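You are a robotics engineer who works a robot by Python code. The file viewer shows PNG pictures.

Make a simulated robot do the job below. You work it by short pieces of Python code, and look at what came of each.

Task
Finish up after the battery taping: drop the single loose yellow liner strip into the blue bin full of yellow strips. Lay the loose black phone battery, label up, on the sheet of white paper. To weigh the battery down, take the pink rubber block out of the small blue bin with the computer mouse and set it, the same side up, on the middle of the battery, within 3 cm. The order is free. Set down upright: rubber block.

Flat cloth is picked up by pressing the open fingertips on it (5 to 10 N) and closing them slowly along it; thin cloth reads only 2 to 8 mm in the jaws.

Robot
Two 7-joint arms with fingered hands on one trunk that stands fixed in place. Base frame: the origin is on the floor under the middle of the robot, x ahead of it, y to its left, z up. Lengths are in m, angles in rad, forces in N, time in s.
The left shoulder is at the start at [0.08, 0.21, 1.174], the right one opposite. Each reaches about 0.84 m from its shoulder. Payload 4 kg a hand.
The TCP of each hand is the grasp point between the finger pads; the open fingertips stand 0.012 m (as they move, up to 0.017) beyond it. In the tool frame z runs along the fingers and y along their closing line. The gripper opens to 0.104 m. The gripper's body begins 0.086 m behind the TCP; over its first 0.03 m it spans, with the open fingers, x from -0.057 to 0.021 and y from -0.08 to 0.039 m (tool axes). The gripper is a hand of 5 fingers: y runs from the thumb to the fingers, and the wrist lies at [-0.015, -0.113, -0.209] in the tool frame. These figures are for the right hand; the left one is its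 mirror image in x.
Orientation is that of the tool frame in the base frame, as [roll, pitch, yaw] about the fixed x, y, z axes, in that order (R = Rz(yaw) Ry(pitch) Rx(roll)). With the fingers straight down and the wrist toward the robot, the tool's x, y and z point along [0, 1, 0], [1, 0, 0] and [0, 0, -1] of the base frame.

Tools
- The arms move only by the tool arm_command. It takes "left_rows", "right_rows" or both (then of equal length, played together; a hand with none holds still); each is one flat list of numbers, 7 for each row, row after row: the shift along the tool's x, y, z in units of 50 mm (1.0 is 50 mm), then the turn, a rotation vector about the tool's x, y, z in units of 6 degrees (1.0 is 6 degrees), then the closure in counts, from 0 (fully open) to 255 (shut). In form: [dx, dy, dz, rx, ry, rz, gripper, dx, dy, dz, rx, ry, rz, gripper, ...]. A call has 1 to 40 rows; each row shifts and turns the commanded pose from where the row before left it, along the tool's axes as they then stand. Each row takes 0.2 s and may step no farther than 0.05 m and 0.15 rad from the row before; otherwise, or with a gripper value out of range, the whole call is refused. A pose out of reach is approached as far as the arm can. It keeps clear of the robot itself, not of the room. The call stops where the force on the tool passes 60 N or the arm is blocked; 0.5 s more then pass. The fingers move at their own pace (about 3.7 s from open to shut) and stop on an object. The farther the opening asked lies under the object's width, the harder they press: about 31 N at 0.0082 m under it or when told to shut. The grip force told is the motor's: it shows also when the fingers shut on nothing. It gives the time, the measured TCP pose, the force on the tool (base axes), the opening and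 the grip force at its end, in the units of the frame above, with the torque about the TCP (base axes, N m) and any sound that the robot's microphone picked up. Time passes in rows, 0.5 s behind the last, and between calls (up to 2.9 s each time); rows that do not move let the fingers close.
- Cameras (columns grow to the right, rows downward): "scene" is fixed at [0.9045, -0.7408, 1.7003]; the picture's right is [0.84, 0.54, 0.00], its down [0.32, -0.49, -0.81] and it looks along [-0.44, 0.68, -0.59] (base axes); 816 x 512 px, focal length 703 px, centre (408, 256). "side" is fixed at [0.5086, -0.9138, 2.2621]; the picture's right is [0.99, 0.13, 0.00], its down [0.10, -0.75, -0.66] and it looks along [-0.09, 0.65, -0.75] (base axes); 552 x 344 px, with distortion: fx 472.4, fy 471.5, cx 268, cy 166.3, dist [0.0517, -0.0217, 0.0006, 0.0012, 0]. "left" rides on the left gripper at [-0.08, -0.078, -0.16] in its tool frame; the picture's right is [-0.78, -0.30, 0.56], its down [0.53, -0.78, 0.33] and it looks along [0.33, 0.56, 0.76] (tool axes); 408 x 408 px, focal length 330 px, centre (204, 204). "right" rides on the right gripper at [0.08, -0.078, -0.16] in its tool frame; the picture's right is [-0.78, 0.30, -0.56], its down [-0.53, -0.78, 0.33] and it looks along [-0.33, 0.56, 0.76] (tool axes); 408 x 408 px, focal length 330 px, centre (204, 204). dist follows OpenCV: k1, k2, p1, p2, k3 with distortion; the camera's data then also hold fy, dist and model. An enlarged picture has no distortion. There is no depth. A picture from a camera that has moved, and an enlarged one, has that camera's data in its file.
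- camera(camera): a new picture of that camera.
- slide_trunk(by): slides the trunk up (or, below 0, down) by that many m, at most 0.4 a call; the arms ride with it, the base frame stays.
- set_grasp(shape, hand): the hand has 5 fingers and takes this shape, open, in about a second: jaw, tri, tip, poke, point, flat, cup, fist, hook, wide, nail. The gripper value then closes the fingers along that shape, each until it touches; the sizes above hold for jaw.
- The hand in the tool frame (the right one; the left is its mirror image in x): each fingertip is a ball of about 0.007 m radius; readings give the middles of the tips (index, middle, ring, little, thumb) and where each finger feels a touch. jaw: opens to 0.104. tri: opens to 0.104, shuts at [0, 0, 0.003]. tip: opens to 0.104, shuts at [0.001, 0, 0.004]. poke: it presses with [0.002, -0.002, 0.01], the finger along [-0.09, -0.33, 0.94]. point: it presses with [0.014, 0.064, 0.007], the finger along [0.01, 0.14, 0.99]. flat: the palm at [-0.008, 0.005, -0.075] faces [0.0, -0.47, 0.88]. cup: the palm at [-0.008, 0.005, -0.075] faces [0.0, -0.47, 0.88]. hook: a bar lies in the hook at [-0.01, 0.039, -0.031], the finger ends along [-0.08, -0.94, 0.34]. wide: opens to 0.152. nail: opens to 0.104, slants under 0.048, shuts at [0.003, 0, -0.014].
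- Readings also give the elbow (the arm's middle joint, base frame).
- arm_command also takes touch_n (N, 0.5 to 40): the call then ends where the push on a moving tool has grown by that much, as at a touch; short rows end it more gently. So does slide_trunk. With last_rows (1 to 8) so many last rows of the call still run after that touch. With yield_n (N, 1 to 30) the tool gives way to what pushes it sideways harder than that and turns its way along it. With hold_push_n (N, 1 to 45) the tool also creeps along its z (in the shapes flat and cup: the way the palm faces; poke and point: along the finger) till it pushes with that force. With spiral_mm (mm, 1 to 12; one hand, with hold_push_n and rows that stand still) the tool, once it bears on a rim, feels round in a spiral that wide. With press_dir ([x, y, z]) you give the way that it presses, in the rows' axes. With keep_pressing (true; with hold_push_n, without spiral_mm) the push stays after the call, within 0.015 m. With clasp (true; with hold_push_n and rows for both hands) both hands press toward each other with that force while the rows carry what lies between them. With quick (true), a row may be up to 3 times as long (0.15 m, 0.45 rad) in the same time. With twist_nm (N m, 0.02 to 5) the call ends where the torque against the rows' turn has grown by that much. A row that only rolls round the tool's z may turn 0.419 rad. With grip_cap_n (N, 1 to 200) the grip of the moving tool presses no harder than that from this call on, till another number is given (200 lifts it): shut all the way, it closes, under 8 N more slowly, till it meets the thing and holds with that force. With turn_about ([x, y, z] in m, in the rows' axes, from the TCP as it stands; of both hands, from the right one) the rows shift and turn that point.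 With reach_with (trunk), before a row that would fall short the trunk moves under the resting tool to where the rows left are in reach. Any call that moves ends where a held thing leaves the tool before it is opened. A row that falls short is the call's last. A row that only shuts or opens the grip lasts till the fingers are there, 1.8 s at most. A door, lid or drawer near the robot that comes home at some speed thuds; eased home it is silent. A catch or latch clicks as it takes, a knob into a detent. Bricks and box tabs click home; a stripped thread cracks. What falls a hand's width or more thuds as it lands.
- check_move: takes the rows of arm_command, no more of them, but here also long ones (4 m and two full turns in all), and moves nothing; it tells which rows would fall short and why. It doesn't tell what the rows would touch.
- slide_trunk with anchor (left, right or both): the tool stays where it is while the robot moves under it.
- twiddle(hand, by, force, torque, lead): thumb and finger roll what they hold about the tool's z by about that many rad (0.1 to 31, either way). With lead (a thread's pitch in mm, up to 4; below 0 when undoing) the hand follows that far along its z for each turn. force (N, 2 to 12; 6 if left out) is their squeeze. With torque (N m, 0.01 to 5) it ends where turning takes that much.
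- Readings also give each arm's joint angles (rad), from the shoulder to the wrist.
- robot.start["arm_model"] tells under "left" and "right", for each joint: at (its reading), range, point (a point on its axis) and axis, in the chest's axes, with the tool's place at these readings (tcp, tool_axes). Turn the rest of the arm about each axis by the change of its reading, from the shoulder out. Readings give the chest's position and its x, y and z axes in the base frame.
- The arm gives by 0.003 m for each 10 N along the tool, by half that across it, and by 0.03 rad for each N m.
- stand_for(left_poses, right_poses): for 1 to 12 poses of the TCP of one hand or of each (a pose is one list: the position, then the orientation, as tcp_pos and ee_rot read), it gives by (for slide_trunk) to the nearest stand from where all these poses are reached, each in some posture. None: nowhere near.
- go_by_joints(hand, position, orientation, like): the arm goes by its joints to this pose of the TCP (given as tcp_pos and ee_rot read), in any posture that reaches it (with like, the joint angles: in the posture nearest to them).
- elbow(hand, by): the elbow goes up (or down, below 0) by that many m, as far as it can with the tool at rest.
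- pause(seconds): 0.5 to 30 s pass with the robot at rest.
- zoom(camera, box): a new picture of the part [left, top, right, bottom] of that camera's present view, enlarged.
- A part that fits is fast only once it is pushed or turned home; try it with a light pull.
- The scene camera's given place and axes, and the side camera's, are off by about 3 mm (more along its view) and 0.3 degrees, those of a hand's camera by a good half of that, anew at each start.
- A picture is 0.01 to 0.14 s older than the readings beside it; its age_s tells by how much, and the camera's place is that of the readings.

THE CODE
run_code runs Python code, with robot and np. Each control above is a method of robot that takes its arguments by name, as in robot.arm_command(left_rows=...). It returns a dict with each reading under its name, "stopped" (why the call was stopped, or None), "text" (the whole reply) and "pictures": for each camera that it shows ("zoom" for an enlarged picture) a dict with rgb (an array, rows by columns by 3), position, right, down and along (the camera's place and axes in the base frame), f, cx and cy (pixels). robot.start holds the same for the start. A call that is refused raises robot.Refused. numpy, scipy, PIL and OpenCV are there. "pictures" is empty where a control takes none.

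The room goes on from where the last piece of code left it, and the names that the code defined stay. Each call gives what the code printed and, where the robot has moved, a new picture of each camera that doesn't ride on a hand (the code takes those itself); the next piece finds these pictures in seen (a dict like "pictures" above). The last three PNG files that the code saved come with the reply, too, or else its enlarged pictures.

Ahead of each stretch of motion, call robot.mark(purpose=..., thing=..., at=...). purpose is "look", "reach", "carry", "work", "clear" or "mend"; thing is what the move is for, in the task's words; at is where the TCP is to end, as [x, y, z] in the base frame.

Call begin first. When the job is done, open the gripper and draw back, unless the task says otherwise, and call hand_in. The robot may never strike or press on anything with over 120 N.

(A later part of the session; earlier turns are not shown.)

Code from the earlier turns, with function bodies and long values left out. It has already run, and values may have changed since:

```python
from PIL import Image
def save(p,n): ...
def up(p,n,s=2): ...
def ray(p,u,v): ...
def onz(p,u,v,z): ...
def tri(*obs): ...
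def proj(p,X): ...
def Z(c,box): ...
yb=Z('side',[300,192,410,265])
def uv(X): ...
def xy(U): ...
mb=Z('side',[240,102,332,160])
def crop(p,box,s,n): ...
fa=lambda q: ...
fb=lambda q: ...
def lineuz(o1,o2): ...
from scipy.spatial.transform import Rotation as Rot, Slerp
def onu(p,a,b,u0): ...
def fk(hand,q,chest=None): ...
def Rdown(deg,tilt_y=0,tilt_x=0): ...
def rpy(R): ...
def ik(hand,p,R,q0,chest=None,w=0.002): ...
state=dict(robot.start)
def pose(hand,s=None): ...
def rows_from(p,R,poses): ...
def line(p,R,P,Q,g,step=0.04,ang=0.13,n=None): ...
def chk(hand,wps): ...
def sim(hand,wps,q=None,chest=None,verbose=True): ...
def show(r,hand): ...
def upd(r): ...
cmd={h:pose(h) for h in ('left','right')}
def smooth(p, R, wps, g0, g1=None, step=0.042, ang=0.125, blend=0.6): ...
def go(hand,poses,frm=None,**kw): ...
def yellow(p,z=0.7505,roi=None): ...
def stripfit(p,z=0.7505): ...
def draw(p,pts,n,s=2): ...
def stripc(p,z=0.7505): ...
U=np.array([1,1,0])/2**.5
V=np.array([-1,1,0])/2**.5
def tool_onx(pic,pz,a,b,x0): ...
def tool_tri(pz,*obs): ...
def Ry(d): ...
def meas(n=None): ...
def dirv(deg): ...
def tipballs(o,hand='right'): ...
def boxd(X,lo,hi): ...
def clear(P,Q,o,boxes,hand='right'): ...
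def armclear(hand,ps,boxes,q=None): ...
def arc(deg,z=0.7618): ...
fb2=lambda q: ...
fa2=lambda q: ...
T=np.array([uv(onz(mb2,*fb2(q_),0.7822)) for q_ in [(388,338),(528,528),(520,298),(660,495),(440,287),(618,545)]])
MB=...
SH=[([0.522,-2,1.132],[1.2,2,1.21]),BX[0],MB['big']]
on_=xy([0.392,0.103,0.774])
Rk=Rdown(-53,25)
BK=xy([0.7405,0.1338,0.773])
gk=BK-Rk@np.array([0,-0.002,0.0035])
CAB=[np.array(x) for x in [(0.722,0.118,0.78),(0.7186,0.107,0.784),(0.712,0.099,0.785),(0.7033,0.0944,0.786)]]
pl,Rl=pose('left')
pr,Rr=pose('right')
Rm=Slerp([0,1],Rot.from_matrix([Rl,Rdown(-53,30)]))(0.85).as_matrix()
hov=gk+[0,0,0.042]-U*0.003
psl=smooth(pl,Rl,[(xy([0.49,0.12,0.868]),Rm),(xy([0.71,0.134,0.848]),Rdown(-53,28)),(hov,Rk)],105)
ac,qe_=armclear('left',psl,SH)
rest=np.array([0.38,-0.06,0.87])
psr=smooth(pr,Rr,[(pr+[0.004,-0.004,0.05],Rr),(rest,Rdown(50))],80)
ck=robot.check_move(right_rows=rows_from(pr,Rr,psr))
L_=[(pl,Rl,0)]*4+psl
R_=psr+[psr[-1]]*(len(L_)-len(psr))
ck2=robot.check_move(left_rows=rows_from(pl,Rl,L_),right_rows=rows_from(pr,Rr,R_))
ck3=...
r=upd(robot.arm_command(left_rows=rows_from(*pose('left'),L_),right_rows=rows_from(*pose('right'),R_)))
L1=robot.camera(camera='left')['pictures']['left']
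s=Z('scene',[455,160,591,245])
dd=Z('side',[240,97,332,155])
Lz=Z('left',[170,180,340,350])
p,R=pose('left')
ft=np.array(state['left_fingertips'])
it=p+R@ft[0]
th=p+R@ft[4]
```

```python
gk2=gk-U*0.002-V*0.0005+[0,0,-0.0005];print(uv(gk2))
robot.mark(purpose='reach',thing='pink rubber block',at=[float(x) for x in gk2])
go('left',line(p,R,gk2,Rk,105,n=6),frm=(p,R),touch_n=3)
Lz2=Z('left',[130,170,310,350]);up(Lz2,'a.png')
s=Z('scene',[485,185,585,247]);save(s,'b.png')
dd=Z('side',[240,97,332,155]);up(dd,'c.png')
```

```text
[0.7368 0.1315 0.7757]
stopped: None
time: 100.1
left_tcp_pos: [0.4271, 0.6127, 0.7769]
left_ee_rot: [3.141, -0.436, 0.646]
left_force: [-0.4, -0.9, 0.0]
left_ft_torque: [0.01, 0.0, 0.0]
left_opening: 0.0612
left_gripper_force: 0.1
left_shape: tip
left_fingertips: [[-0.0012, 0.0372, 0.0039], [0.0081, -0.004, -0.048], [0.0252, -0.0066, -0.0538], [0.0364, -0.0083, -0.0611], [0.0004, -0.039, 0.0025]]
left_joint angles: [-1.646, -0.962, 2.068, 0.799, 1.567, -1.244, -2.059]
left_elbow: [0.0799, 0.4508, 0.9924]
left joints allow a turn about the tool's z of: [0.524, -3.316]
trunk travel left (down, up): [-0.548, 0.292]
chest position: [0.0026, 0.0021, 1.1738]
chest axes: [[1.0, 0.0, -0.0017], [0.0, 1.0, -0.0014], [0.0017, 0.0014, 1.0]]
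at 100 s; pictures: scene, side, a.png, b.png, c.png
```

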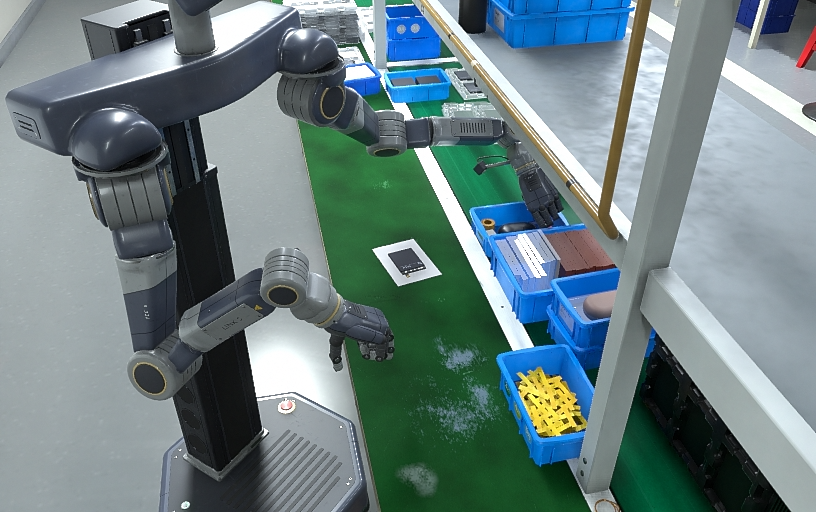

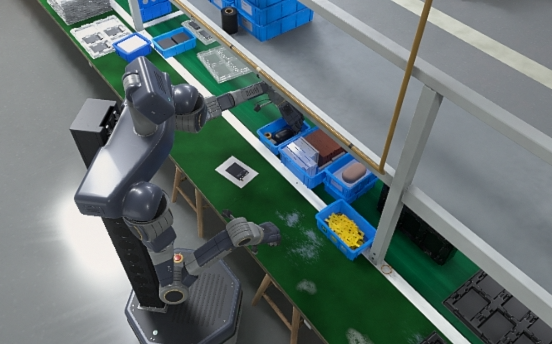

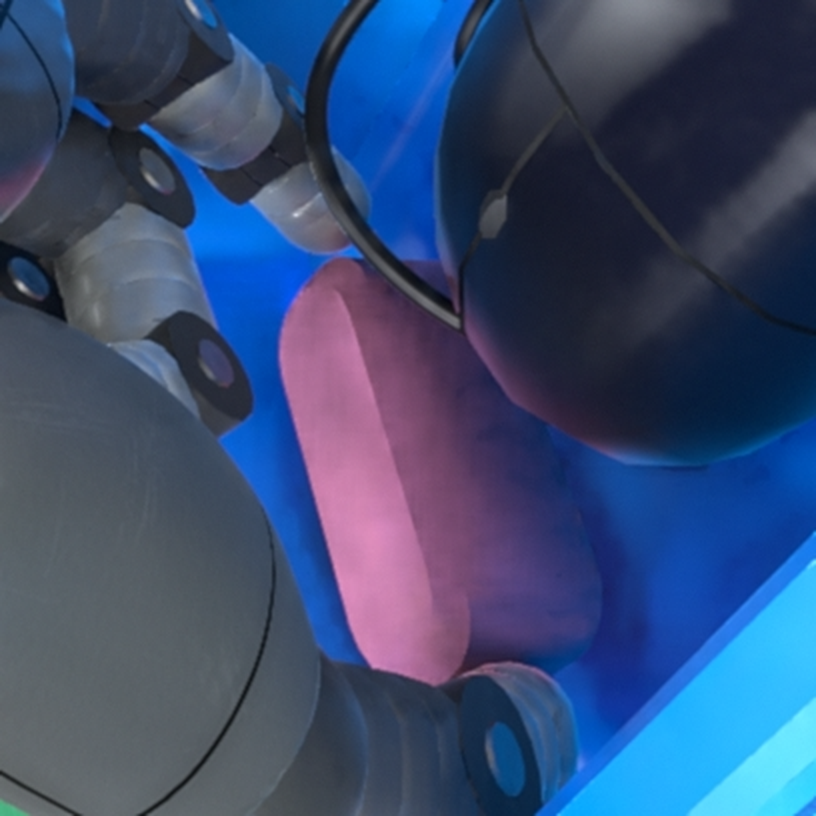

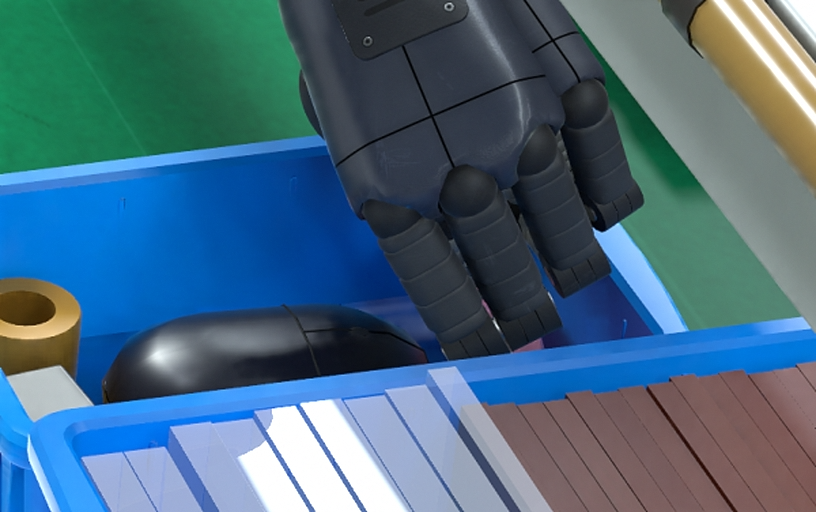

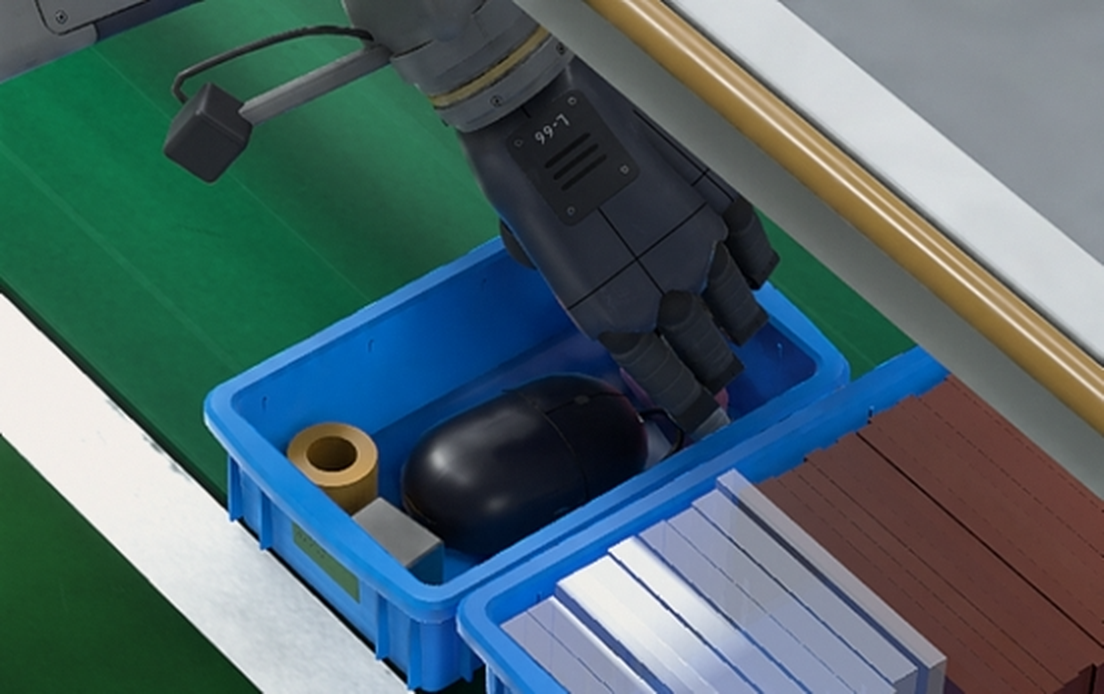

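```python
p,R=pose('left')
go('left',[(p+V*0.0015+U*0.0005,R,255)]*3,frm=(p,R),grip_cap_n=13)
Lz3=Z('left',[130,170,310,350]);up(Lz3,'a.png');grip_pose=pose('left')
if 0.04<state['left_opening']<0.058:
    p,R=pose('left')
    robot.mark(purpose='carry',thing='pink rubber block',at=[float(x) for x in on_])
    go('left',[(p+[0,0,dz],R,255) for dz in (0.004,0.013,0.025,0.036,0.042)],frm=(p,R))
    Lz4=Z('left',[130,170,310,350]);up(Lz4,'b.png')
sB=Z('scene',[360,230,456,290]);save(sB,'c.png')
```

```text
stopped: None
time: 101.2
left_tcp_pos: [0.4274, 0.6158, 0.7748]
left_ee_rot: [3.141, -0.436, 0.646]
left_force: [0.5, 0.6, 1.0]
left_mean force: [-0.1, -0.54, -0.15]
left_ft_torque: [0.0, -0.03, 0.0]
left_opening: 0.0495
left_gripper_force: 12.7
left_shape: tip
left_fingertips: [[-0.0011, 0.0309, 0.0036], [0.0091, -0.004, -0.0512], [0.0246, -0.0073, -0.0575], [0.0362, -0.0083, -0.0637], [0.0007, -0.0327, 0.0029]]
left_touch: [[0.0007, 0.0264, 0.0033], -, -, -, [-0.0012, -0.0275, 0.0027]]
left_joint angles: [-1.648, -0.965, 2.07, 0.789, 1.571, -1.246, -2.066]
left_elbow: [0.0814, 0.4525, 0.9973]
left joints allow a turn about the tool's z of: [0.524, -3.316]
trunk travel left (down, up): [-0.548, 0.292]
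chest position: [0.0027, 0.0022, 1.1738]
chest axes: [[1.0, 0.0, -0.0017], [0.0, 1.0, -0.0015], [0.0017, 0.0015, 1.0]]
stopped: None
time: 102.5
left_tcp_pos: [0.4264, 0.6157, 0.818]
left_ee_rot: [-3.141, -0.439, 0.643]
left_force: [-0.6, 0.1, -0.2]
left_ft_torque: [-0.03, 0.02, 0.02]
left_opening: 0.0485
left_gripper_force: 13.1
left_shape: tip
left_fingertips: [[-0.0008, 0.0314, 0.0034], [0.0084, -0.0019, -0.0588], [0.0251, -0.0044, -0.065], [0.0364, -0.0053, -0.0701], [0.0, -0.0351, 0.0031]]
left_touch: [[0.0006, 0.028, 0.0036], -, -, -, [-0.0004, -0.0282, 0.0028]]
left_joint angles: [-1.611, -1.014, 2.065, 0.894, 1.573, -1.297, -1.962]
left_elbow: [0.0703, 0.462, 1.0068]
left joints allow a turn about the tool's z of: [0.698, -3.316]
trunk travel left (down, up): [-0.548, 0.292]
chest position: [0.0026, 0.0021, 1.1738]
chest axes: [[1.0, 0.0, -0.0016], [0.0, 1.0, -0.0014], [0.0016, 0.0014, 1.0]]
at 103 s; pictures: scene, side, a.png, b.png, c.png
```

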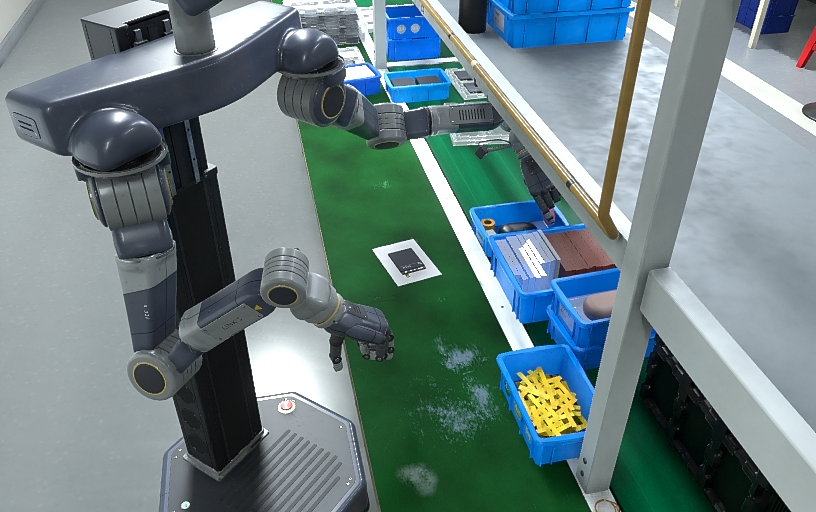

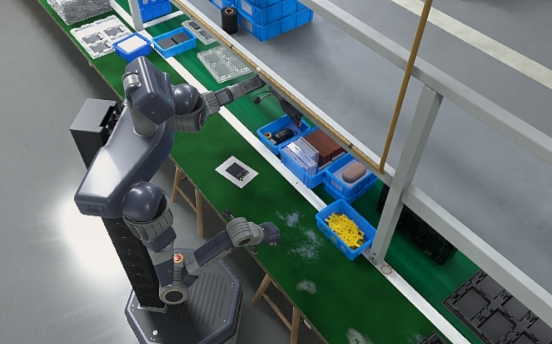

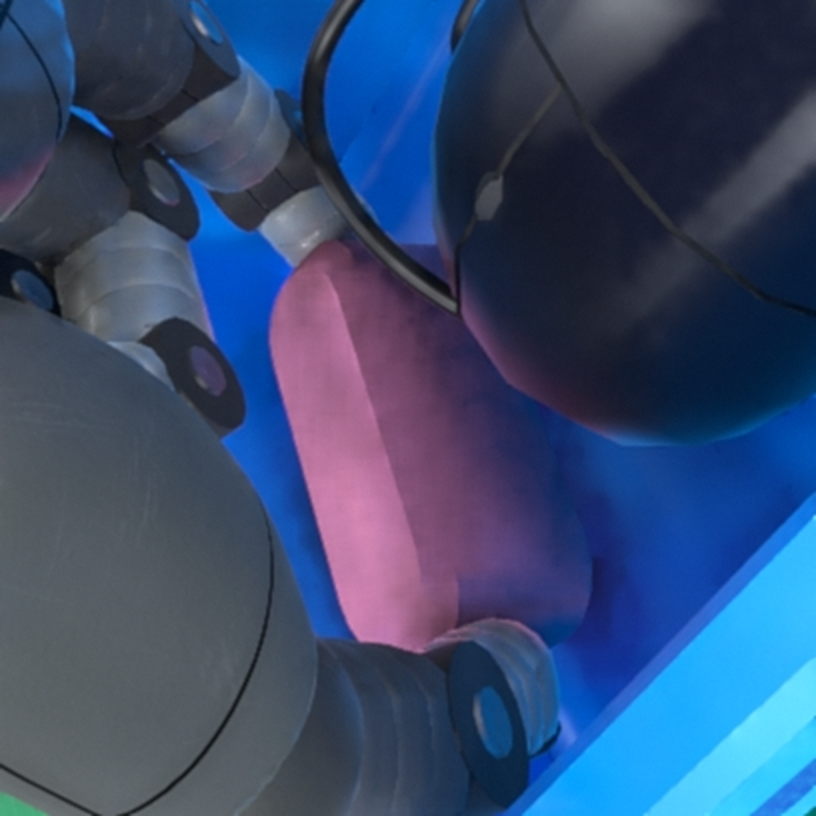

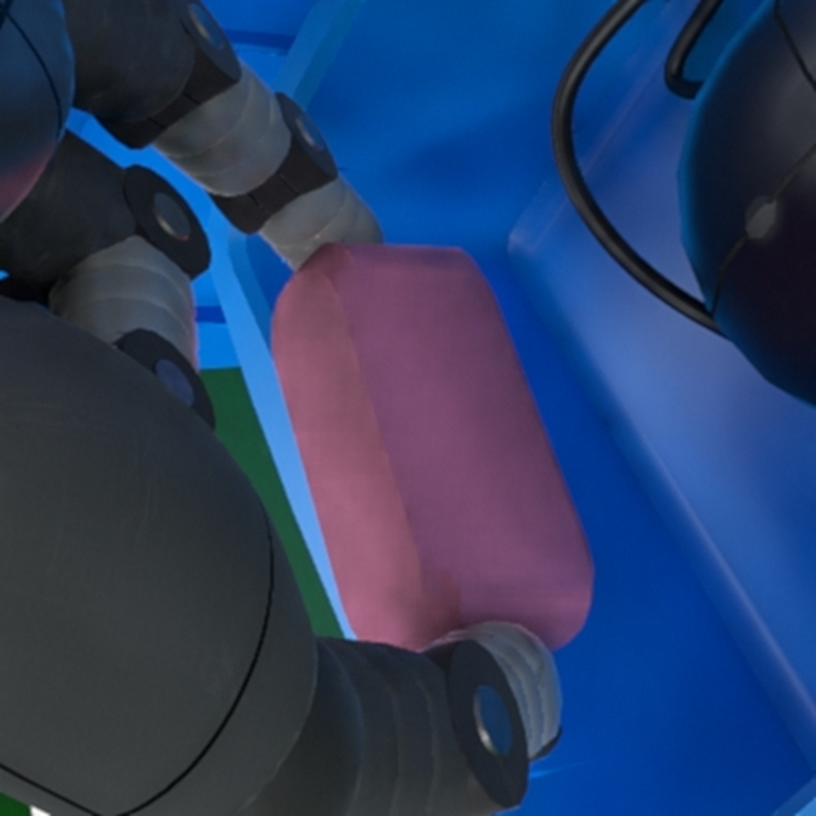

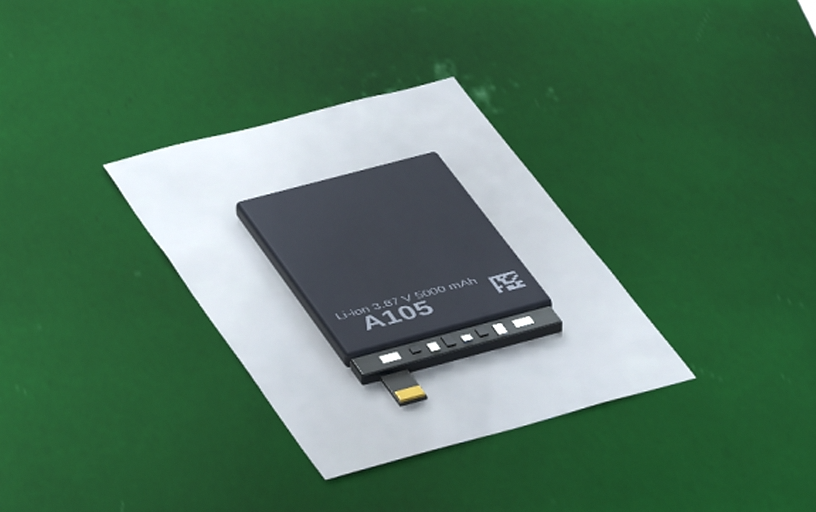

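```python
Bq=np.array([onz(sB,*q_,0.756) for q_ in [(238,202),(435,151),(562,323),(362,374)]]);BC=Bq.mean(0)+U*0.003;print(Bq,BC,uv(BC))
p,R=pose('left')
for hd in (-30,-40,-53):
    Ro=Rdown(hd,25)
    on_=BC-Ro@np.array([0,0,0.0035]);on_[2]=0.7755
    ps=smooth(p,R,[(xy([0.712,0.134,0.853]),Rk),(xy([0.53,0.122,0.858]),Rdown((hd-53*2)/3,25)),(on_+U*0.012+[0,0,0.045],Ro),(on_+[0,0,0.011],Ro)],255,step=0.038)
    ac,qe_=armclear('left',ps,SH);print(ac.min(0),qe_)
    print([round(min(boxd(uv(P)-[0,0,0.009],*b_)-0.0145 for b_ in MB.values()),3) for P,Q,g in ps])
    ck=robot.check_move(left_rows=rows_from(p,R,ps+[(on_-[0,0,0.004],Ro,255),(on_+[0,0,0.05],Ro,0),(on_+U*0.03+V*0.02+[0,0,0.13],Ro,0)]));print(hd,ck['text'])
    if ck['text'].startswith('every') and ac.min(0)[0]>0.02:
        robot.mark(purpose='carry',thing='pink rubber block',at=[float(x) for x in on_])
        go('left',ps,frm=(p,R))
        L2=robot.camera(camera='left')['pictures']['left'];up(L2,'a.png')
        s=Z('scene',[355,215,465,284]);save(s,'b.png')
        dd=Z('side',[191,138,283,195]);up(dd,'c.png')
        break
```

```text
[[0.1553 0.3413 0.756 ]
 [0.1873 0.3903 0.756 ]
 [0.2577 0.3421 0.756 ]
 [0.2255 0.2951 0.756 ]] [0.2086 0.3443 0.756 ] [0.391 0.096 0.756]
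[0.035 0.071 0.069 0.   ] [ 0.2404 -0.9184  0.6359  2.232   1.1185 -0.9305 -1.6538]
[np.float64(0.021), np.float64(0.039), np.float64(0.041), np.float64(0.042), np.float64(0.021), np.float64(0.023), np.float64(0.042), np.float64(0.071), np.float64(0.102), np.float64(0.131), np.float64(0.146), np.float64(0.15)]
-30 every row is in reach
left fingertips at the last pose, as now bent (base frame): [[0.244, 0.364, 0.902], [0.206, 0.364, 0.963], [0.21, 0.376, 0.975], [0.214, 0.384, 0.985], [0.187, 0.396, 0.903]]
stopped: None
time: 106.0
left_tcp_pos: [0.2092, 0.3432, 0.7871]
left_ee_rot: [-3.141, -0.436, 1.052]
left_force: [0.2, 0.7, -0.2]
left_ft_torque: [0.01, 0.0, -0.03]
left_opening: 0.0485
left_gripper_force: 13.5
left_shape: tip
left_fingertips: [[-0.0008, 0.0314, 0.0034], [0.0084, -0.0019, -0.0588], [0.0251, -0.0044, -0.065], [0.0364, -0.0053, -0.0701], [0.0, -0.0351, 0.0031]]
left_touch: [[0.0, 0.0272, 0.0045], -, -, -, [0.0, -0.0281, 0.003]]
left_joint angles: [0.19, -0.935, 0.649, 2.232, 1.121, -0.897, -1.616]
left_elbow: [-0.1659, 0.1506, 1.0103]
left joints allow a turn about the tool's z of: [2.967, 0.0]
trunk travel left (down, up): [-0.548, 0.292]
chest position: [0.0013, -0.0001, 1.1747]
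chest axes: [[1.0, 0.0, -0.0007], [0.0, 1.0, -0.0002], [0.0007, 0.0002, 1.0]]
at 106 s; pictures: scene, side, a.png, b.png, c.png
```

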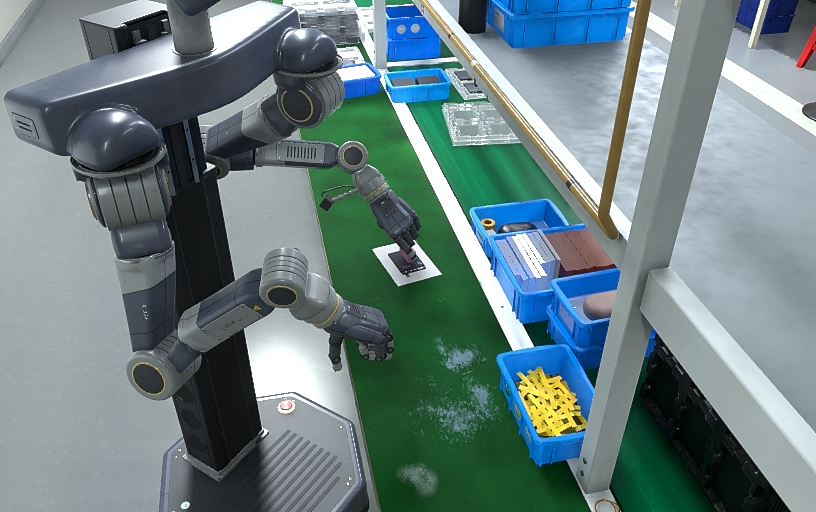

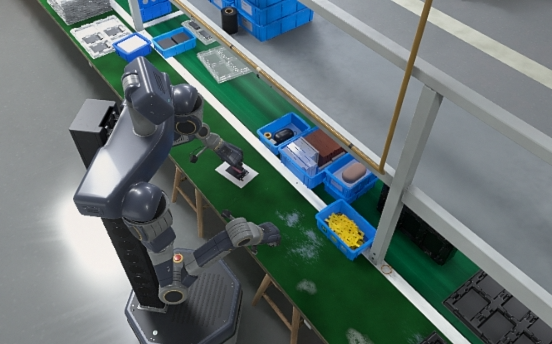

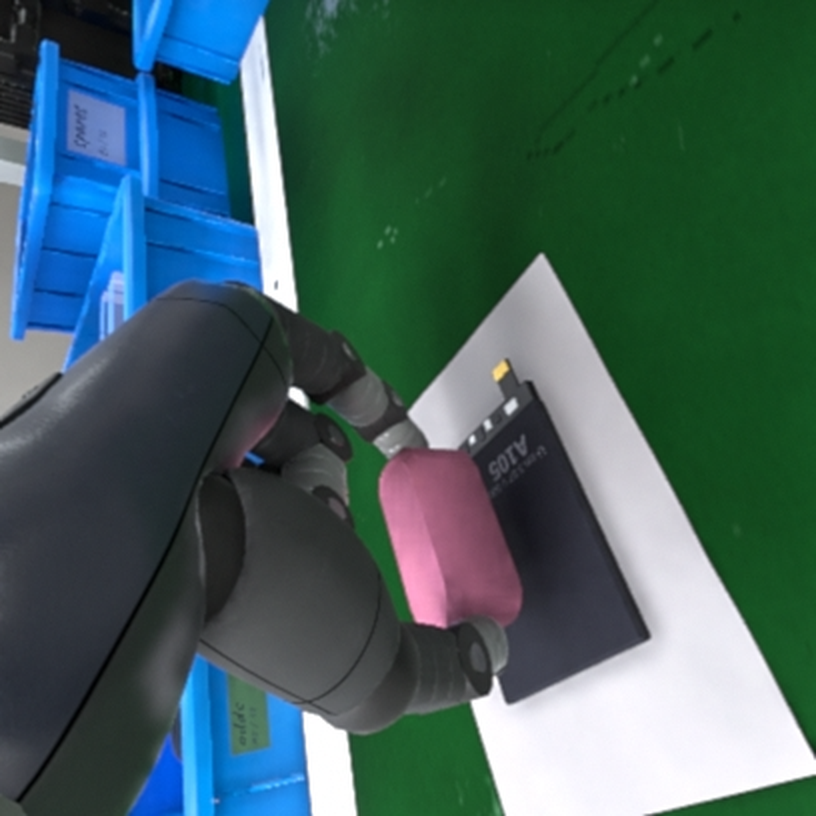

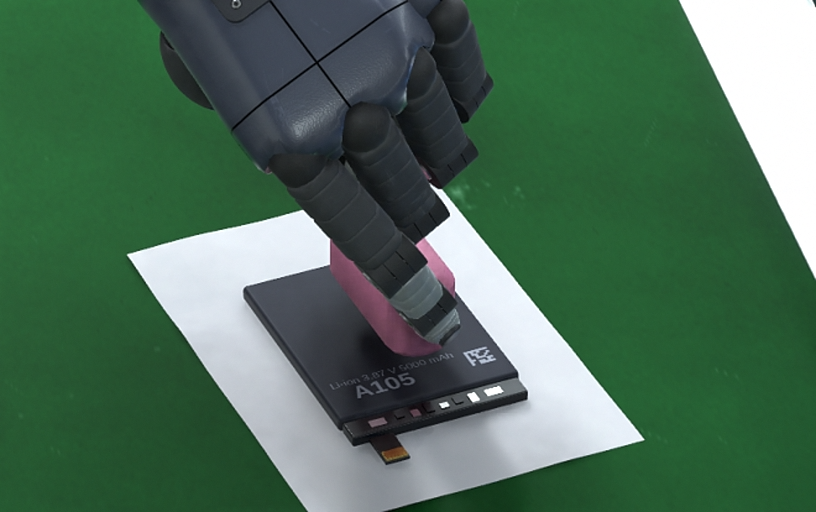

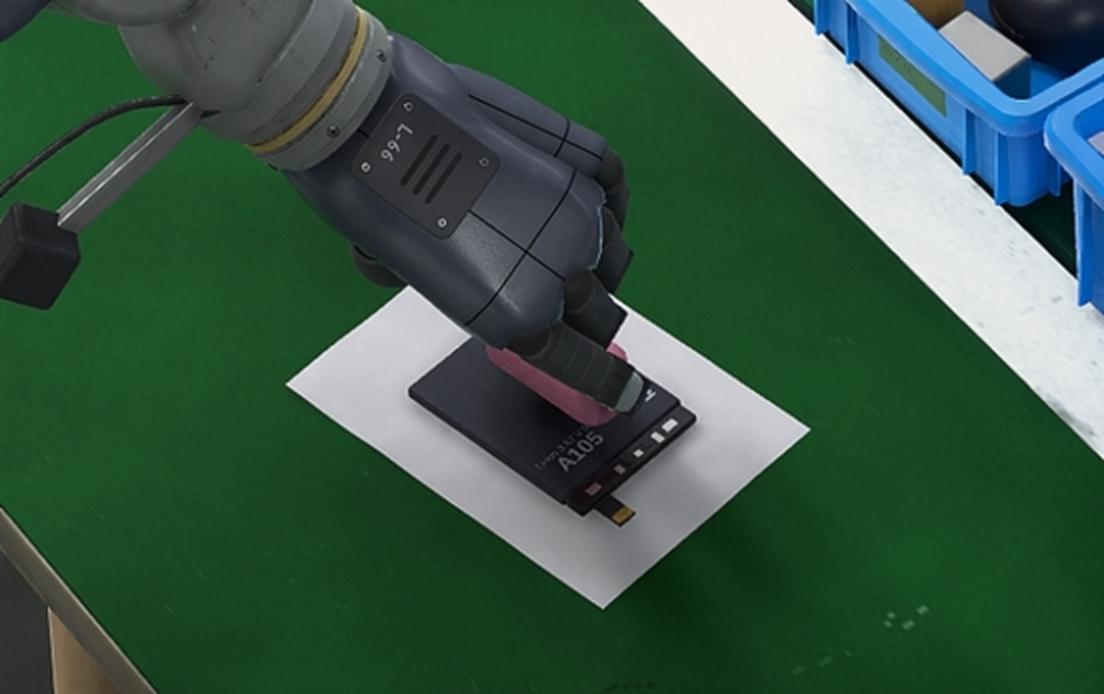

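```python
p,R=pose('left')
t=p-U*0.0025
go('left',[((p+t)/2-[0,0,0.004],R,255),(t-[0,0,0.008],R,255)]+[(t-[0,0,dz],R,255) for dz in (0.010,0.0115,0.013,0.0145,0.016)],frm=(p,R),touch_n=1.5)
L3=Z('left',[130,160,350,380]);up(L3,'a.png')
s=Z('scene',[355,215,465,284]);save(s,'b.png')
```

```text
stopped: stopped in row 6 (left hand): the force on the tool changed by as much as was asked; the commanded pose now lies on the row's line, as far along as the tool got
time: 107.7
left_tcp_pos: [0.2067, 0.3408, 0.7755]
left_ee_rot: [-3.141, -0.436, 1.052]
left_force: [-0.2, -0.9, -0.3]
left_ft_torque: [-0.01, -0.01, 0.04]
left_opening: 0.0483
left_gripper_force: 12.6
left_shape: tip
left_fingertips: [[-0.0008, 0.0314, 0.0034], [0.0084, -0.0019, -0.0588], [0.0251, -0.0044, -0.065], [0.0364, -0.0053, -0.0701], [0.0, -0.0351, 0.0031]]
left_touch: [[-0.0003, 0.0269, 0.0036], -, -, -, [0.0006, -0.029, 0.0026]]
left_joint angles: [0.199, -0.939, 0.614, 2.203, 1.122, -0.862, -1.651]
left_elbow: [-0.1659, 0.1499, 1.0116]
left joints allow a turn about the tool's z of: [2.967, 0.0]
trunk travel left (down, up): [-0.549, 0.291]
chest position: [0.0012, -0.0001, 1.1747]
chest axes: [[1.0, 0.0, -0.0007], [0.0, 1.0, -0.0002], [0.0007, 0.0002, 1.0]]
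stopped in row 6 (left hand): the force on the tool changed by as much as was asked; the commanded pose now lies on the row's line, as far along as the tool got
at 108 s; pictures: scene, side, a.png, b.png
```

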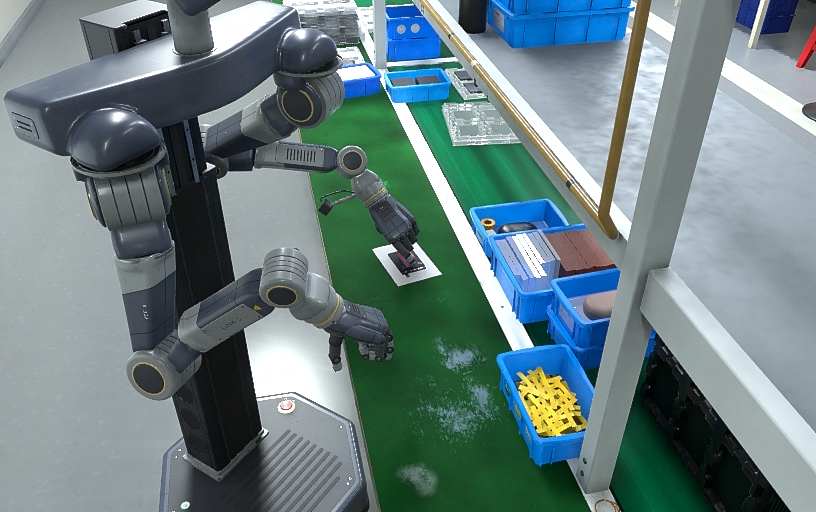

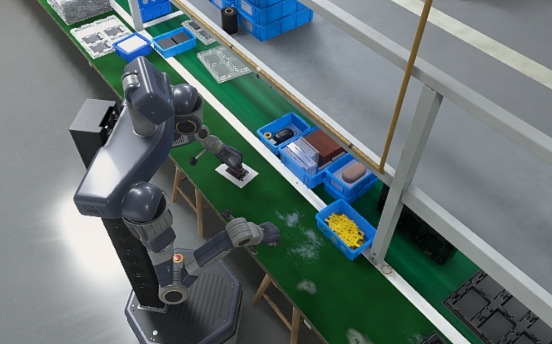

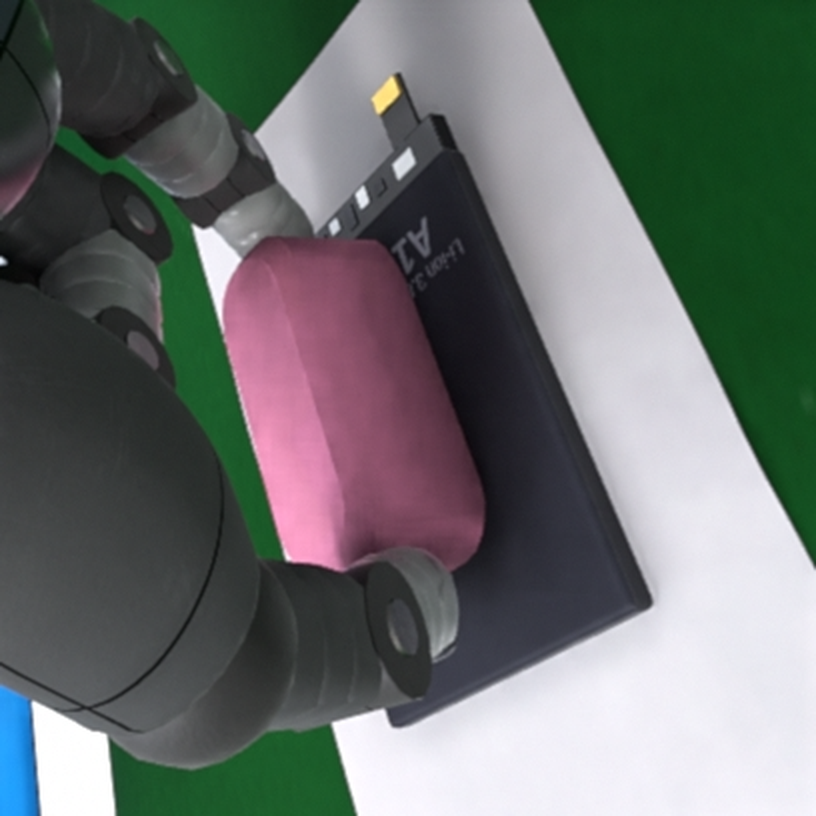

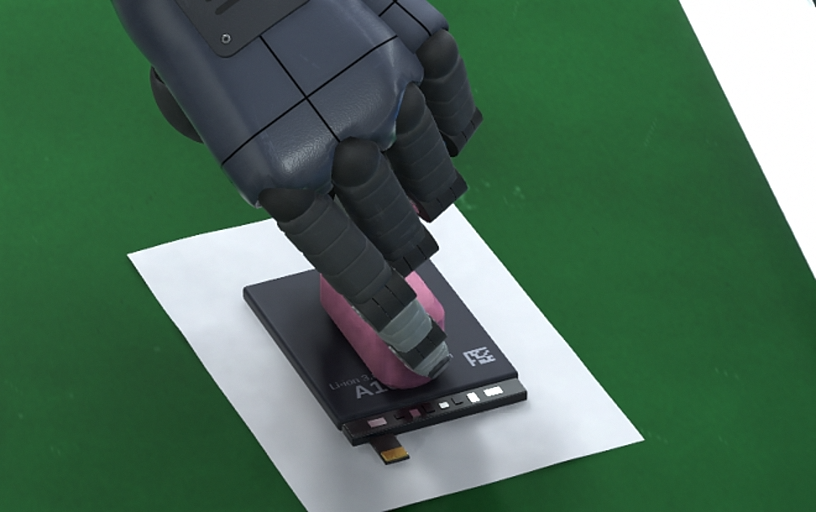

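```python
p,R=pose('left')
end=p+U*0.035+V*0.03+[0,0,0.125]
ps=smooth(p,R,[(p+[0,0,0.045],R),(end,R)],0,step=0.03)
ck=robot.check_move(left_rows=rows_from(p,R,ps));print(ck['text'],armclear('left',ps,SH)[0].min(0))
if ck['text'].startswith('every'):
    robot.mark(purpose='clear',thing='pink rubber block',at=[float(x) for x in end])
    go('left',[(p,R,90)]+ps,frm=(p,R),grip_cap_n=30)
s=Z('scene',[360,230,456,290]);save(s,'a.png')
dd=Z('side',[191,143,283,200]);up(dd,'b.png')
m3=Z('side',[240,102,332,160]);y3=Z('side',[300,192,410,265])
Image.fromarray(np.vstack([np.hstack([mb['rgb'],m3['rgb']]),np.hstack([yb['rgb'],y3['rgb']])]).astype(np.uint8)).save('c.png')
```

```text
every row is in reach
left fingertips at the last pose, as now bent (base frame): [[0.239, 0.373, 0.897], [0.201, 0.373, 0.958], [0.205, 0.385, 0.97], [0.209, 0.392, 0.979], [0.182, 0.404, 0.898]] [0.148 0.075 0.149 0.   ]
stopped: None
time: 110.3
left_tcp_pos: [0.2096, 0.3882, 0.9009]
left_ee_rot: [3.141, -0.434, 1.048]
left_force: [-0.6, 0.3, 0.2]
left_ft_torque: [-0.01, 0.0, 0.0]
left_opening: 0.0947
left_gripper_force: 0.0
left_shape: tip
left_fingertips: [[-0.0006, 0.055, 0.0036], [0.0099, -0.0042, -0.0479], [0.0248, -0.0075, -0.0567], [0.0366, -0.0077, -0.0623], [-0.0001, -0.06, 0.0021]]
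left_joint angles: [-0.098, -0.81, 1.337, 2.382, 1.354, -1.37, -1.333]
left_elbow: [-0.1405, 0.2128, 0.9683]
left joints allow a turn about the tool's z of: [1.745, -0.175]
trunk travel left (down, up): [-0.549, 0.291]
chest position: [0.0013, 0.0003, 1.1743]
chest axes: [[1.0, 0.0, -0.0008], [0.0, 1.0, -0.0005], [0.0008, 0.0005, 1.0]]
at 113 s; pictures: scene, side, a.png, b.png, c.png
```

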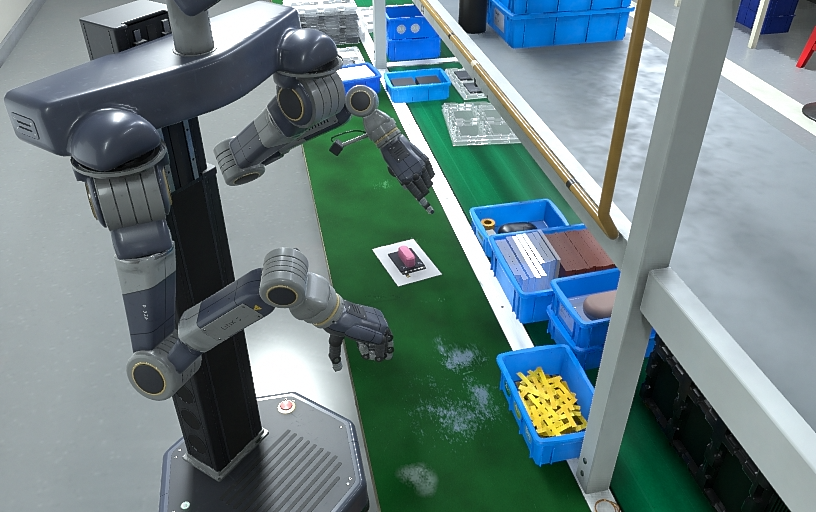

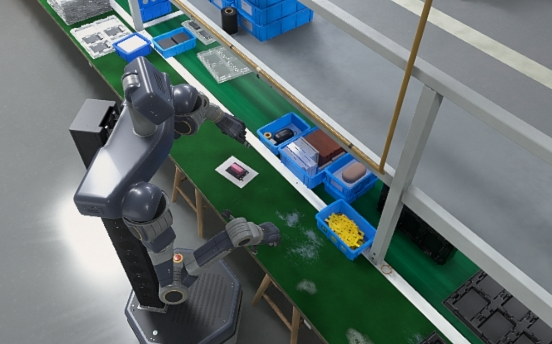

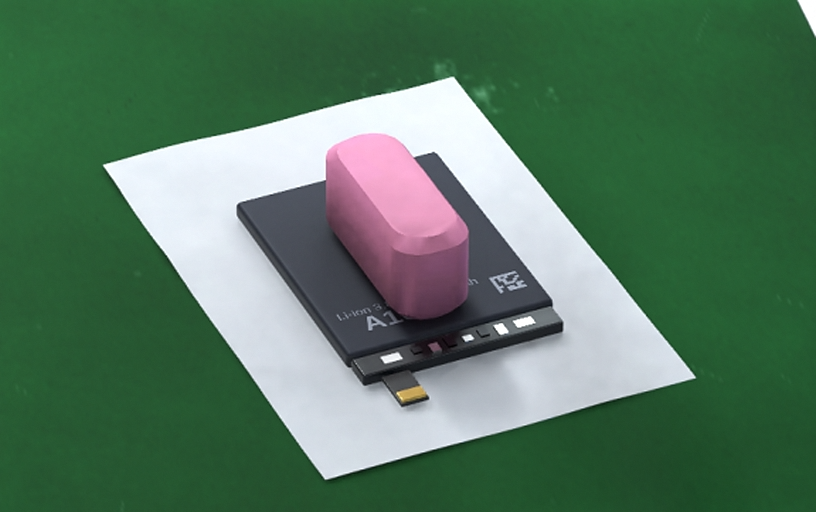

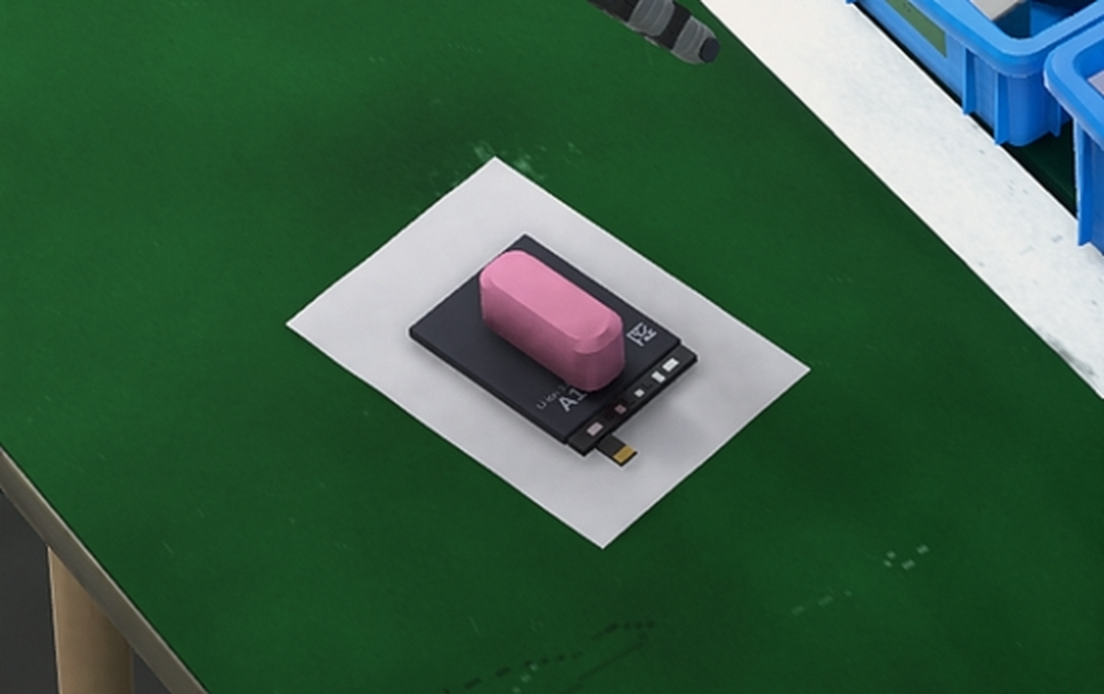

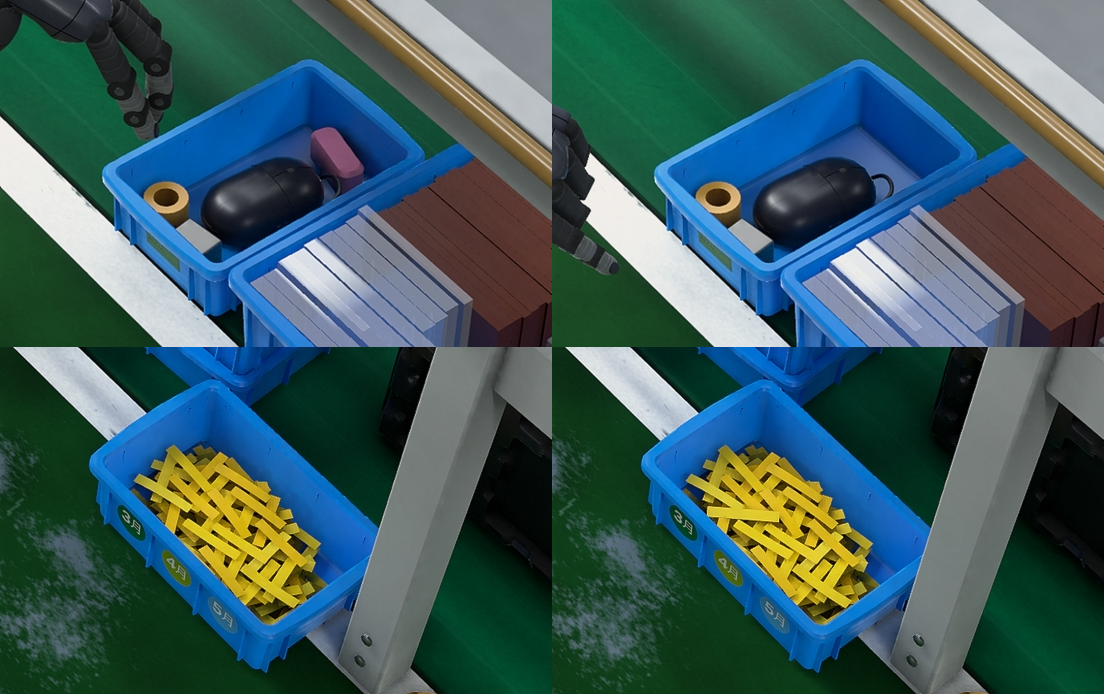

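```python
e1,_=tri((s,362,135),(dd,500/2,256/2));e2,_=tri((s,432,234),(dd,598/2,335/2))
b_=[tri((s,*a),(dd,b[0]/2,b[1]/2))[0] for a,b in [((238,202),(409,330)),((435,151),(525,235)),((563,323),(696,356)),((362,374),(585,450))]]
print('block top',e1,e2,'battery middle',np.mean(b_,0),'offset',np.linalg.norm(((e1+e2)/2-np.mean(b_,0))[:2]))
```

```text
block top [0.1853 0.36   0.7803] [0.2259 0.3298 0.7809] battery middle [0.2059 0.3456 0.755 ] offset 0.0007651885622115326
at 113 s; pictures: none, as the robot has not moved
```

Request:
hand_in()

```text
Handed in.
```

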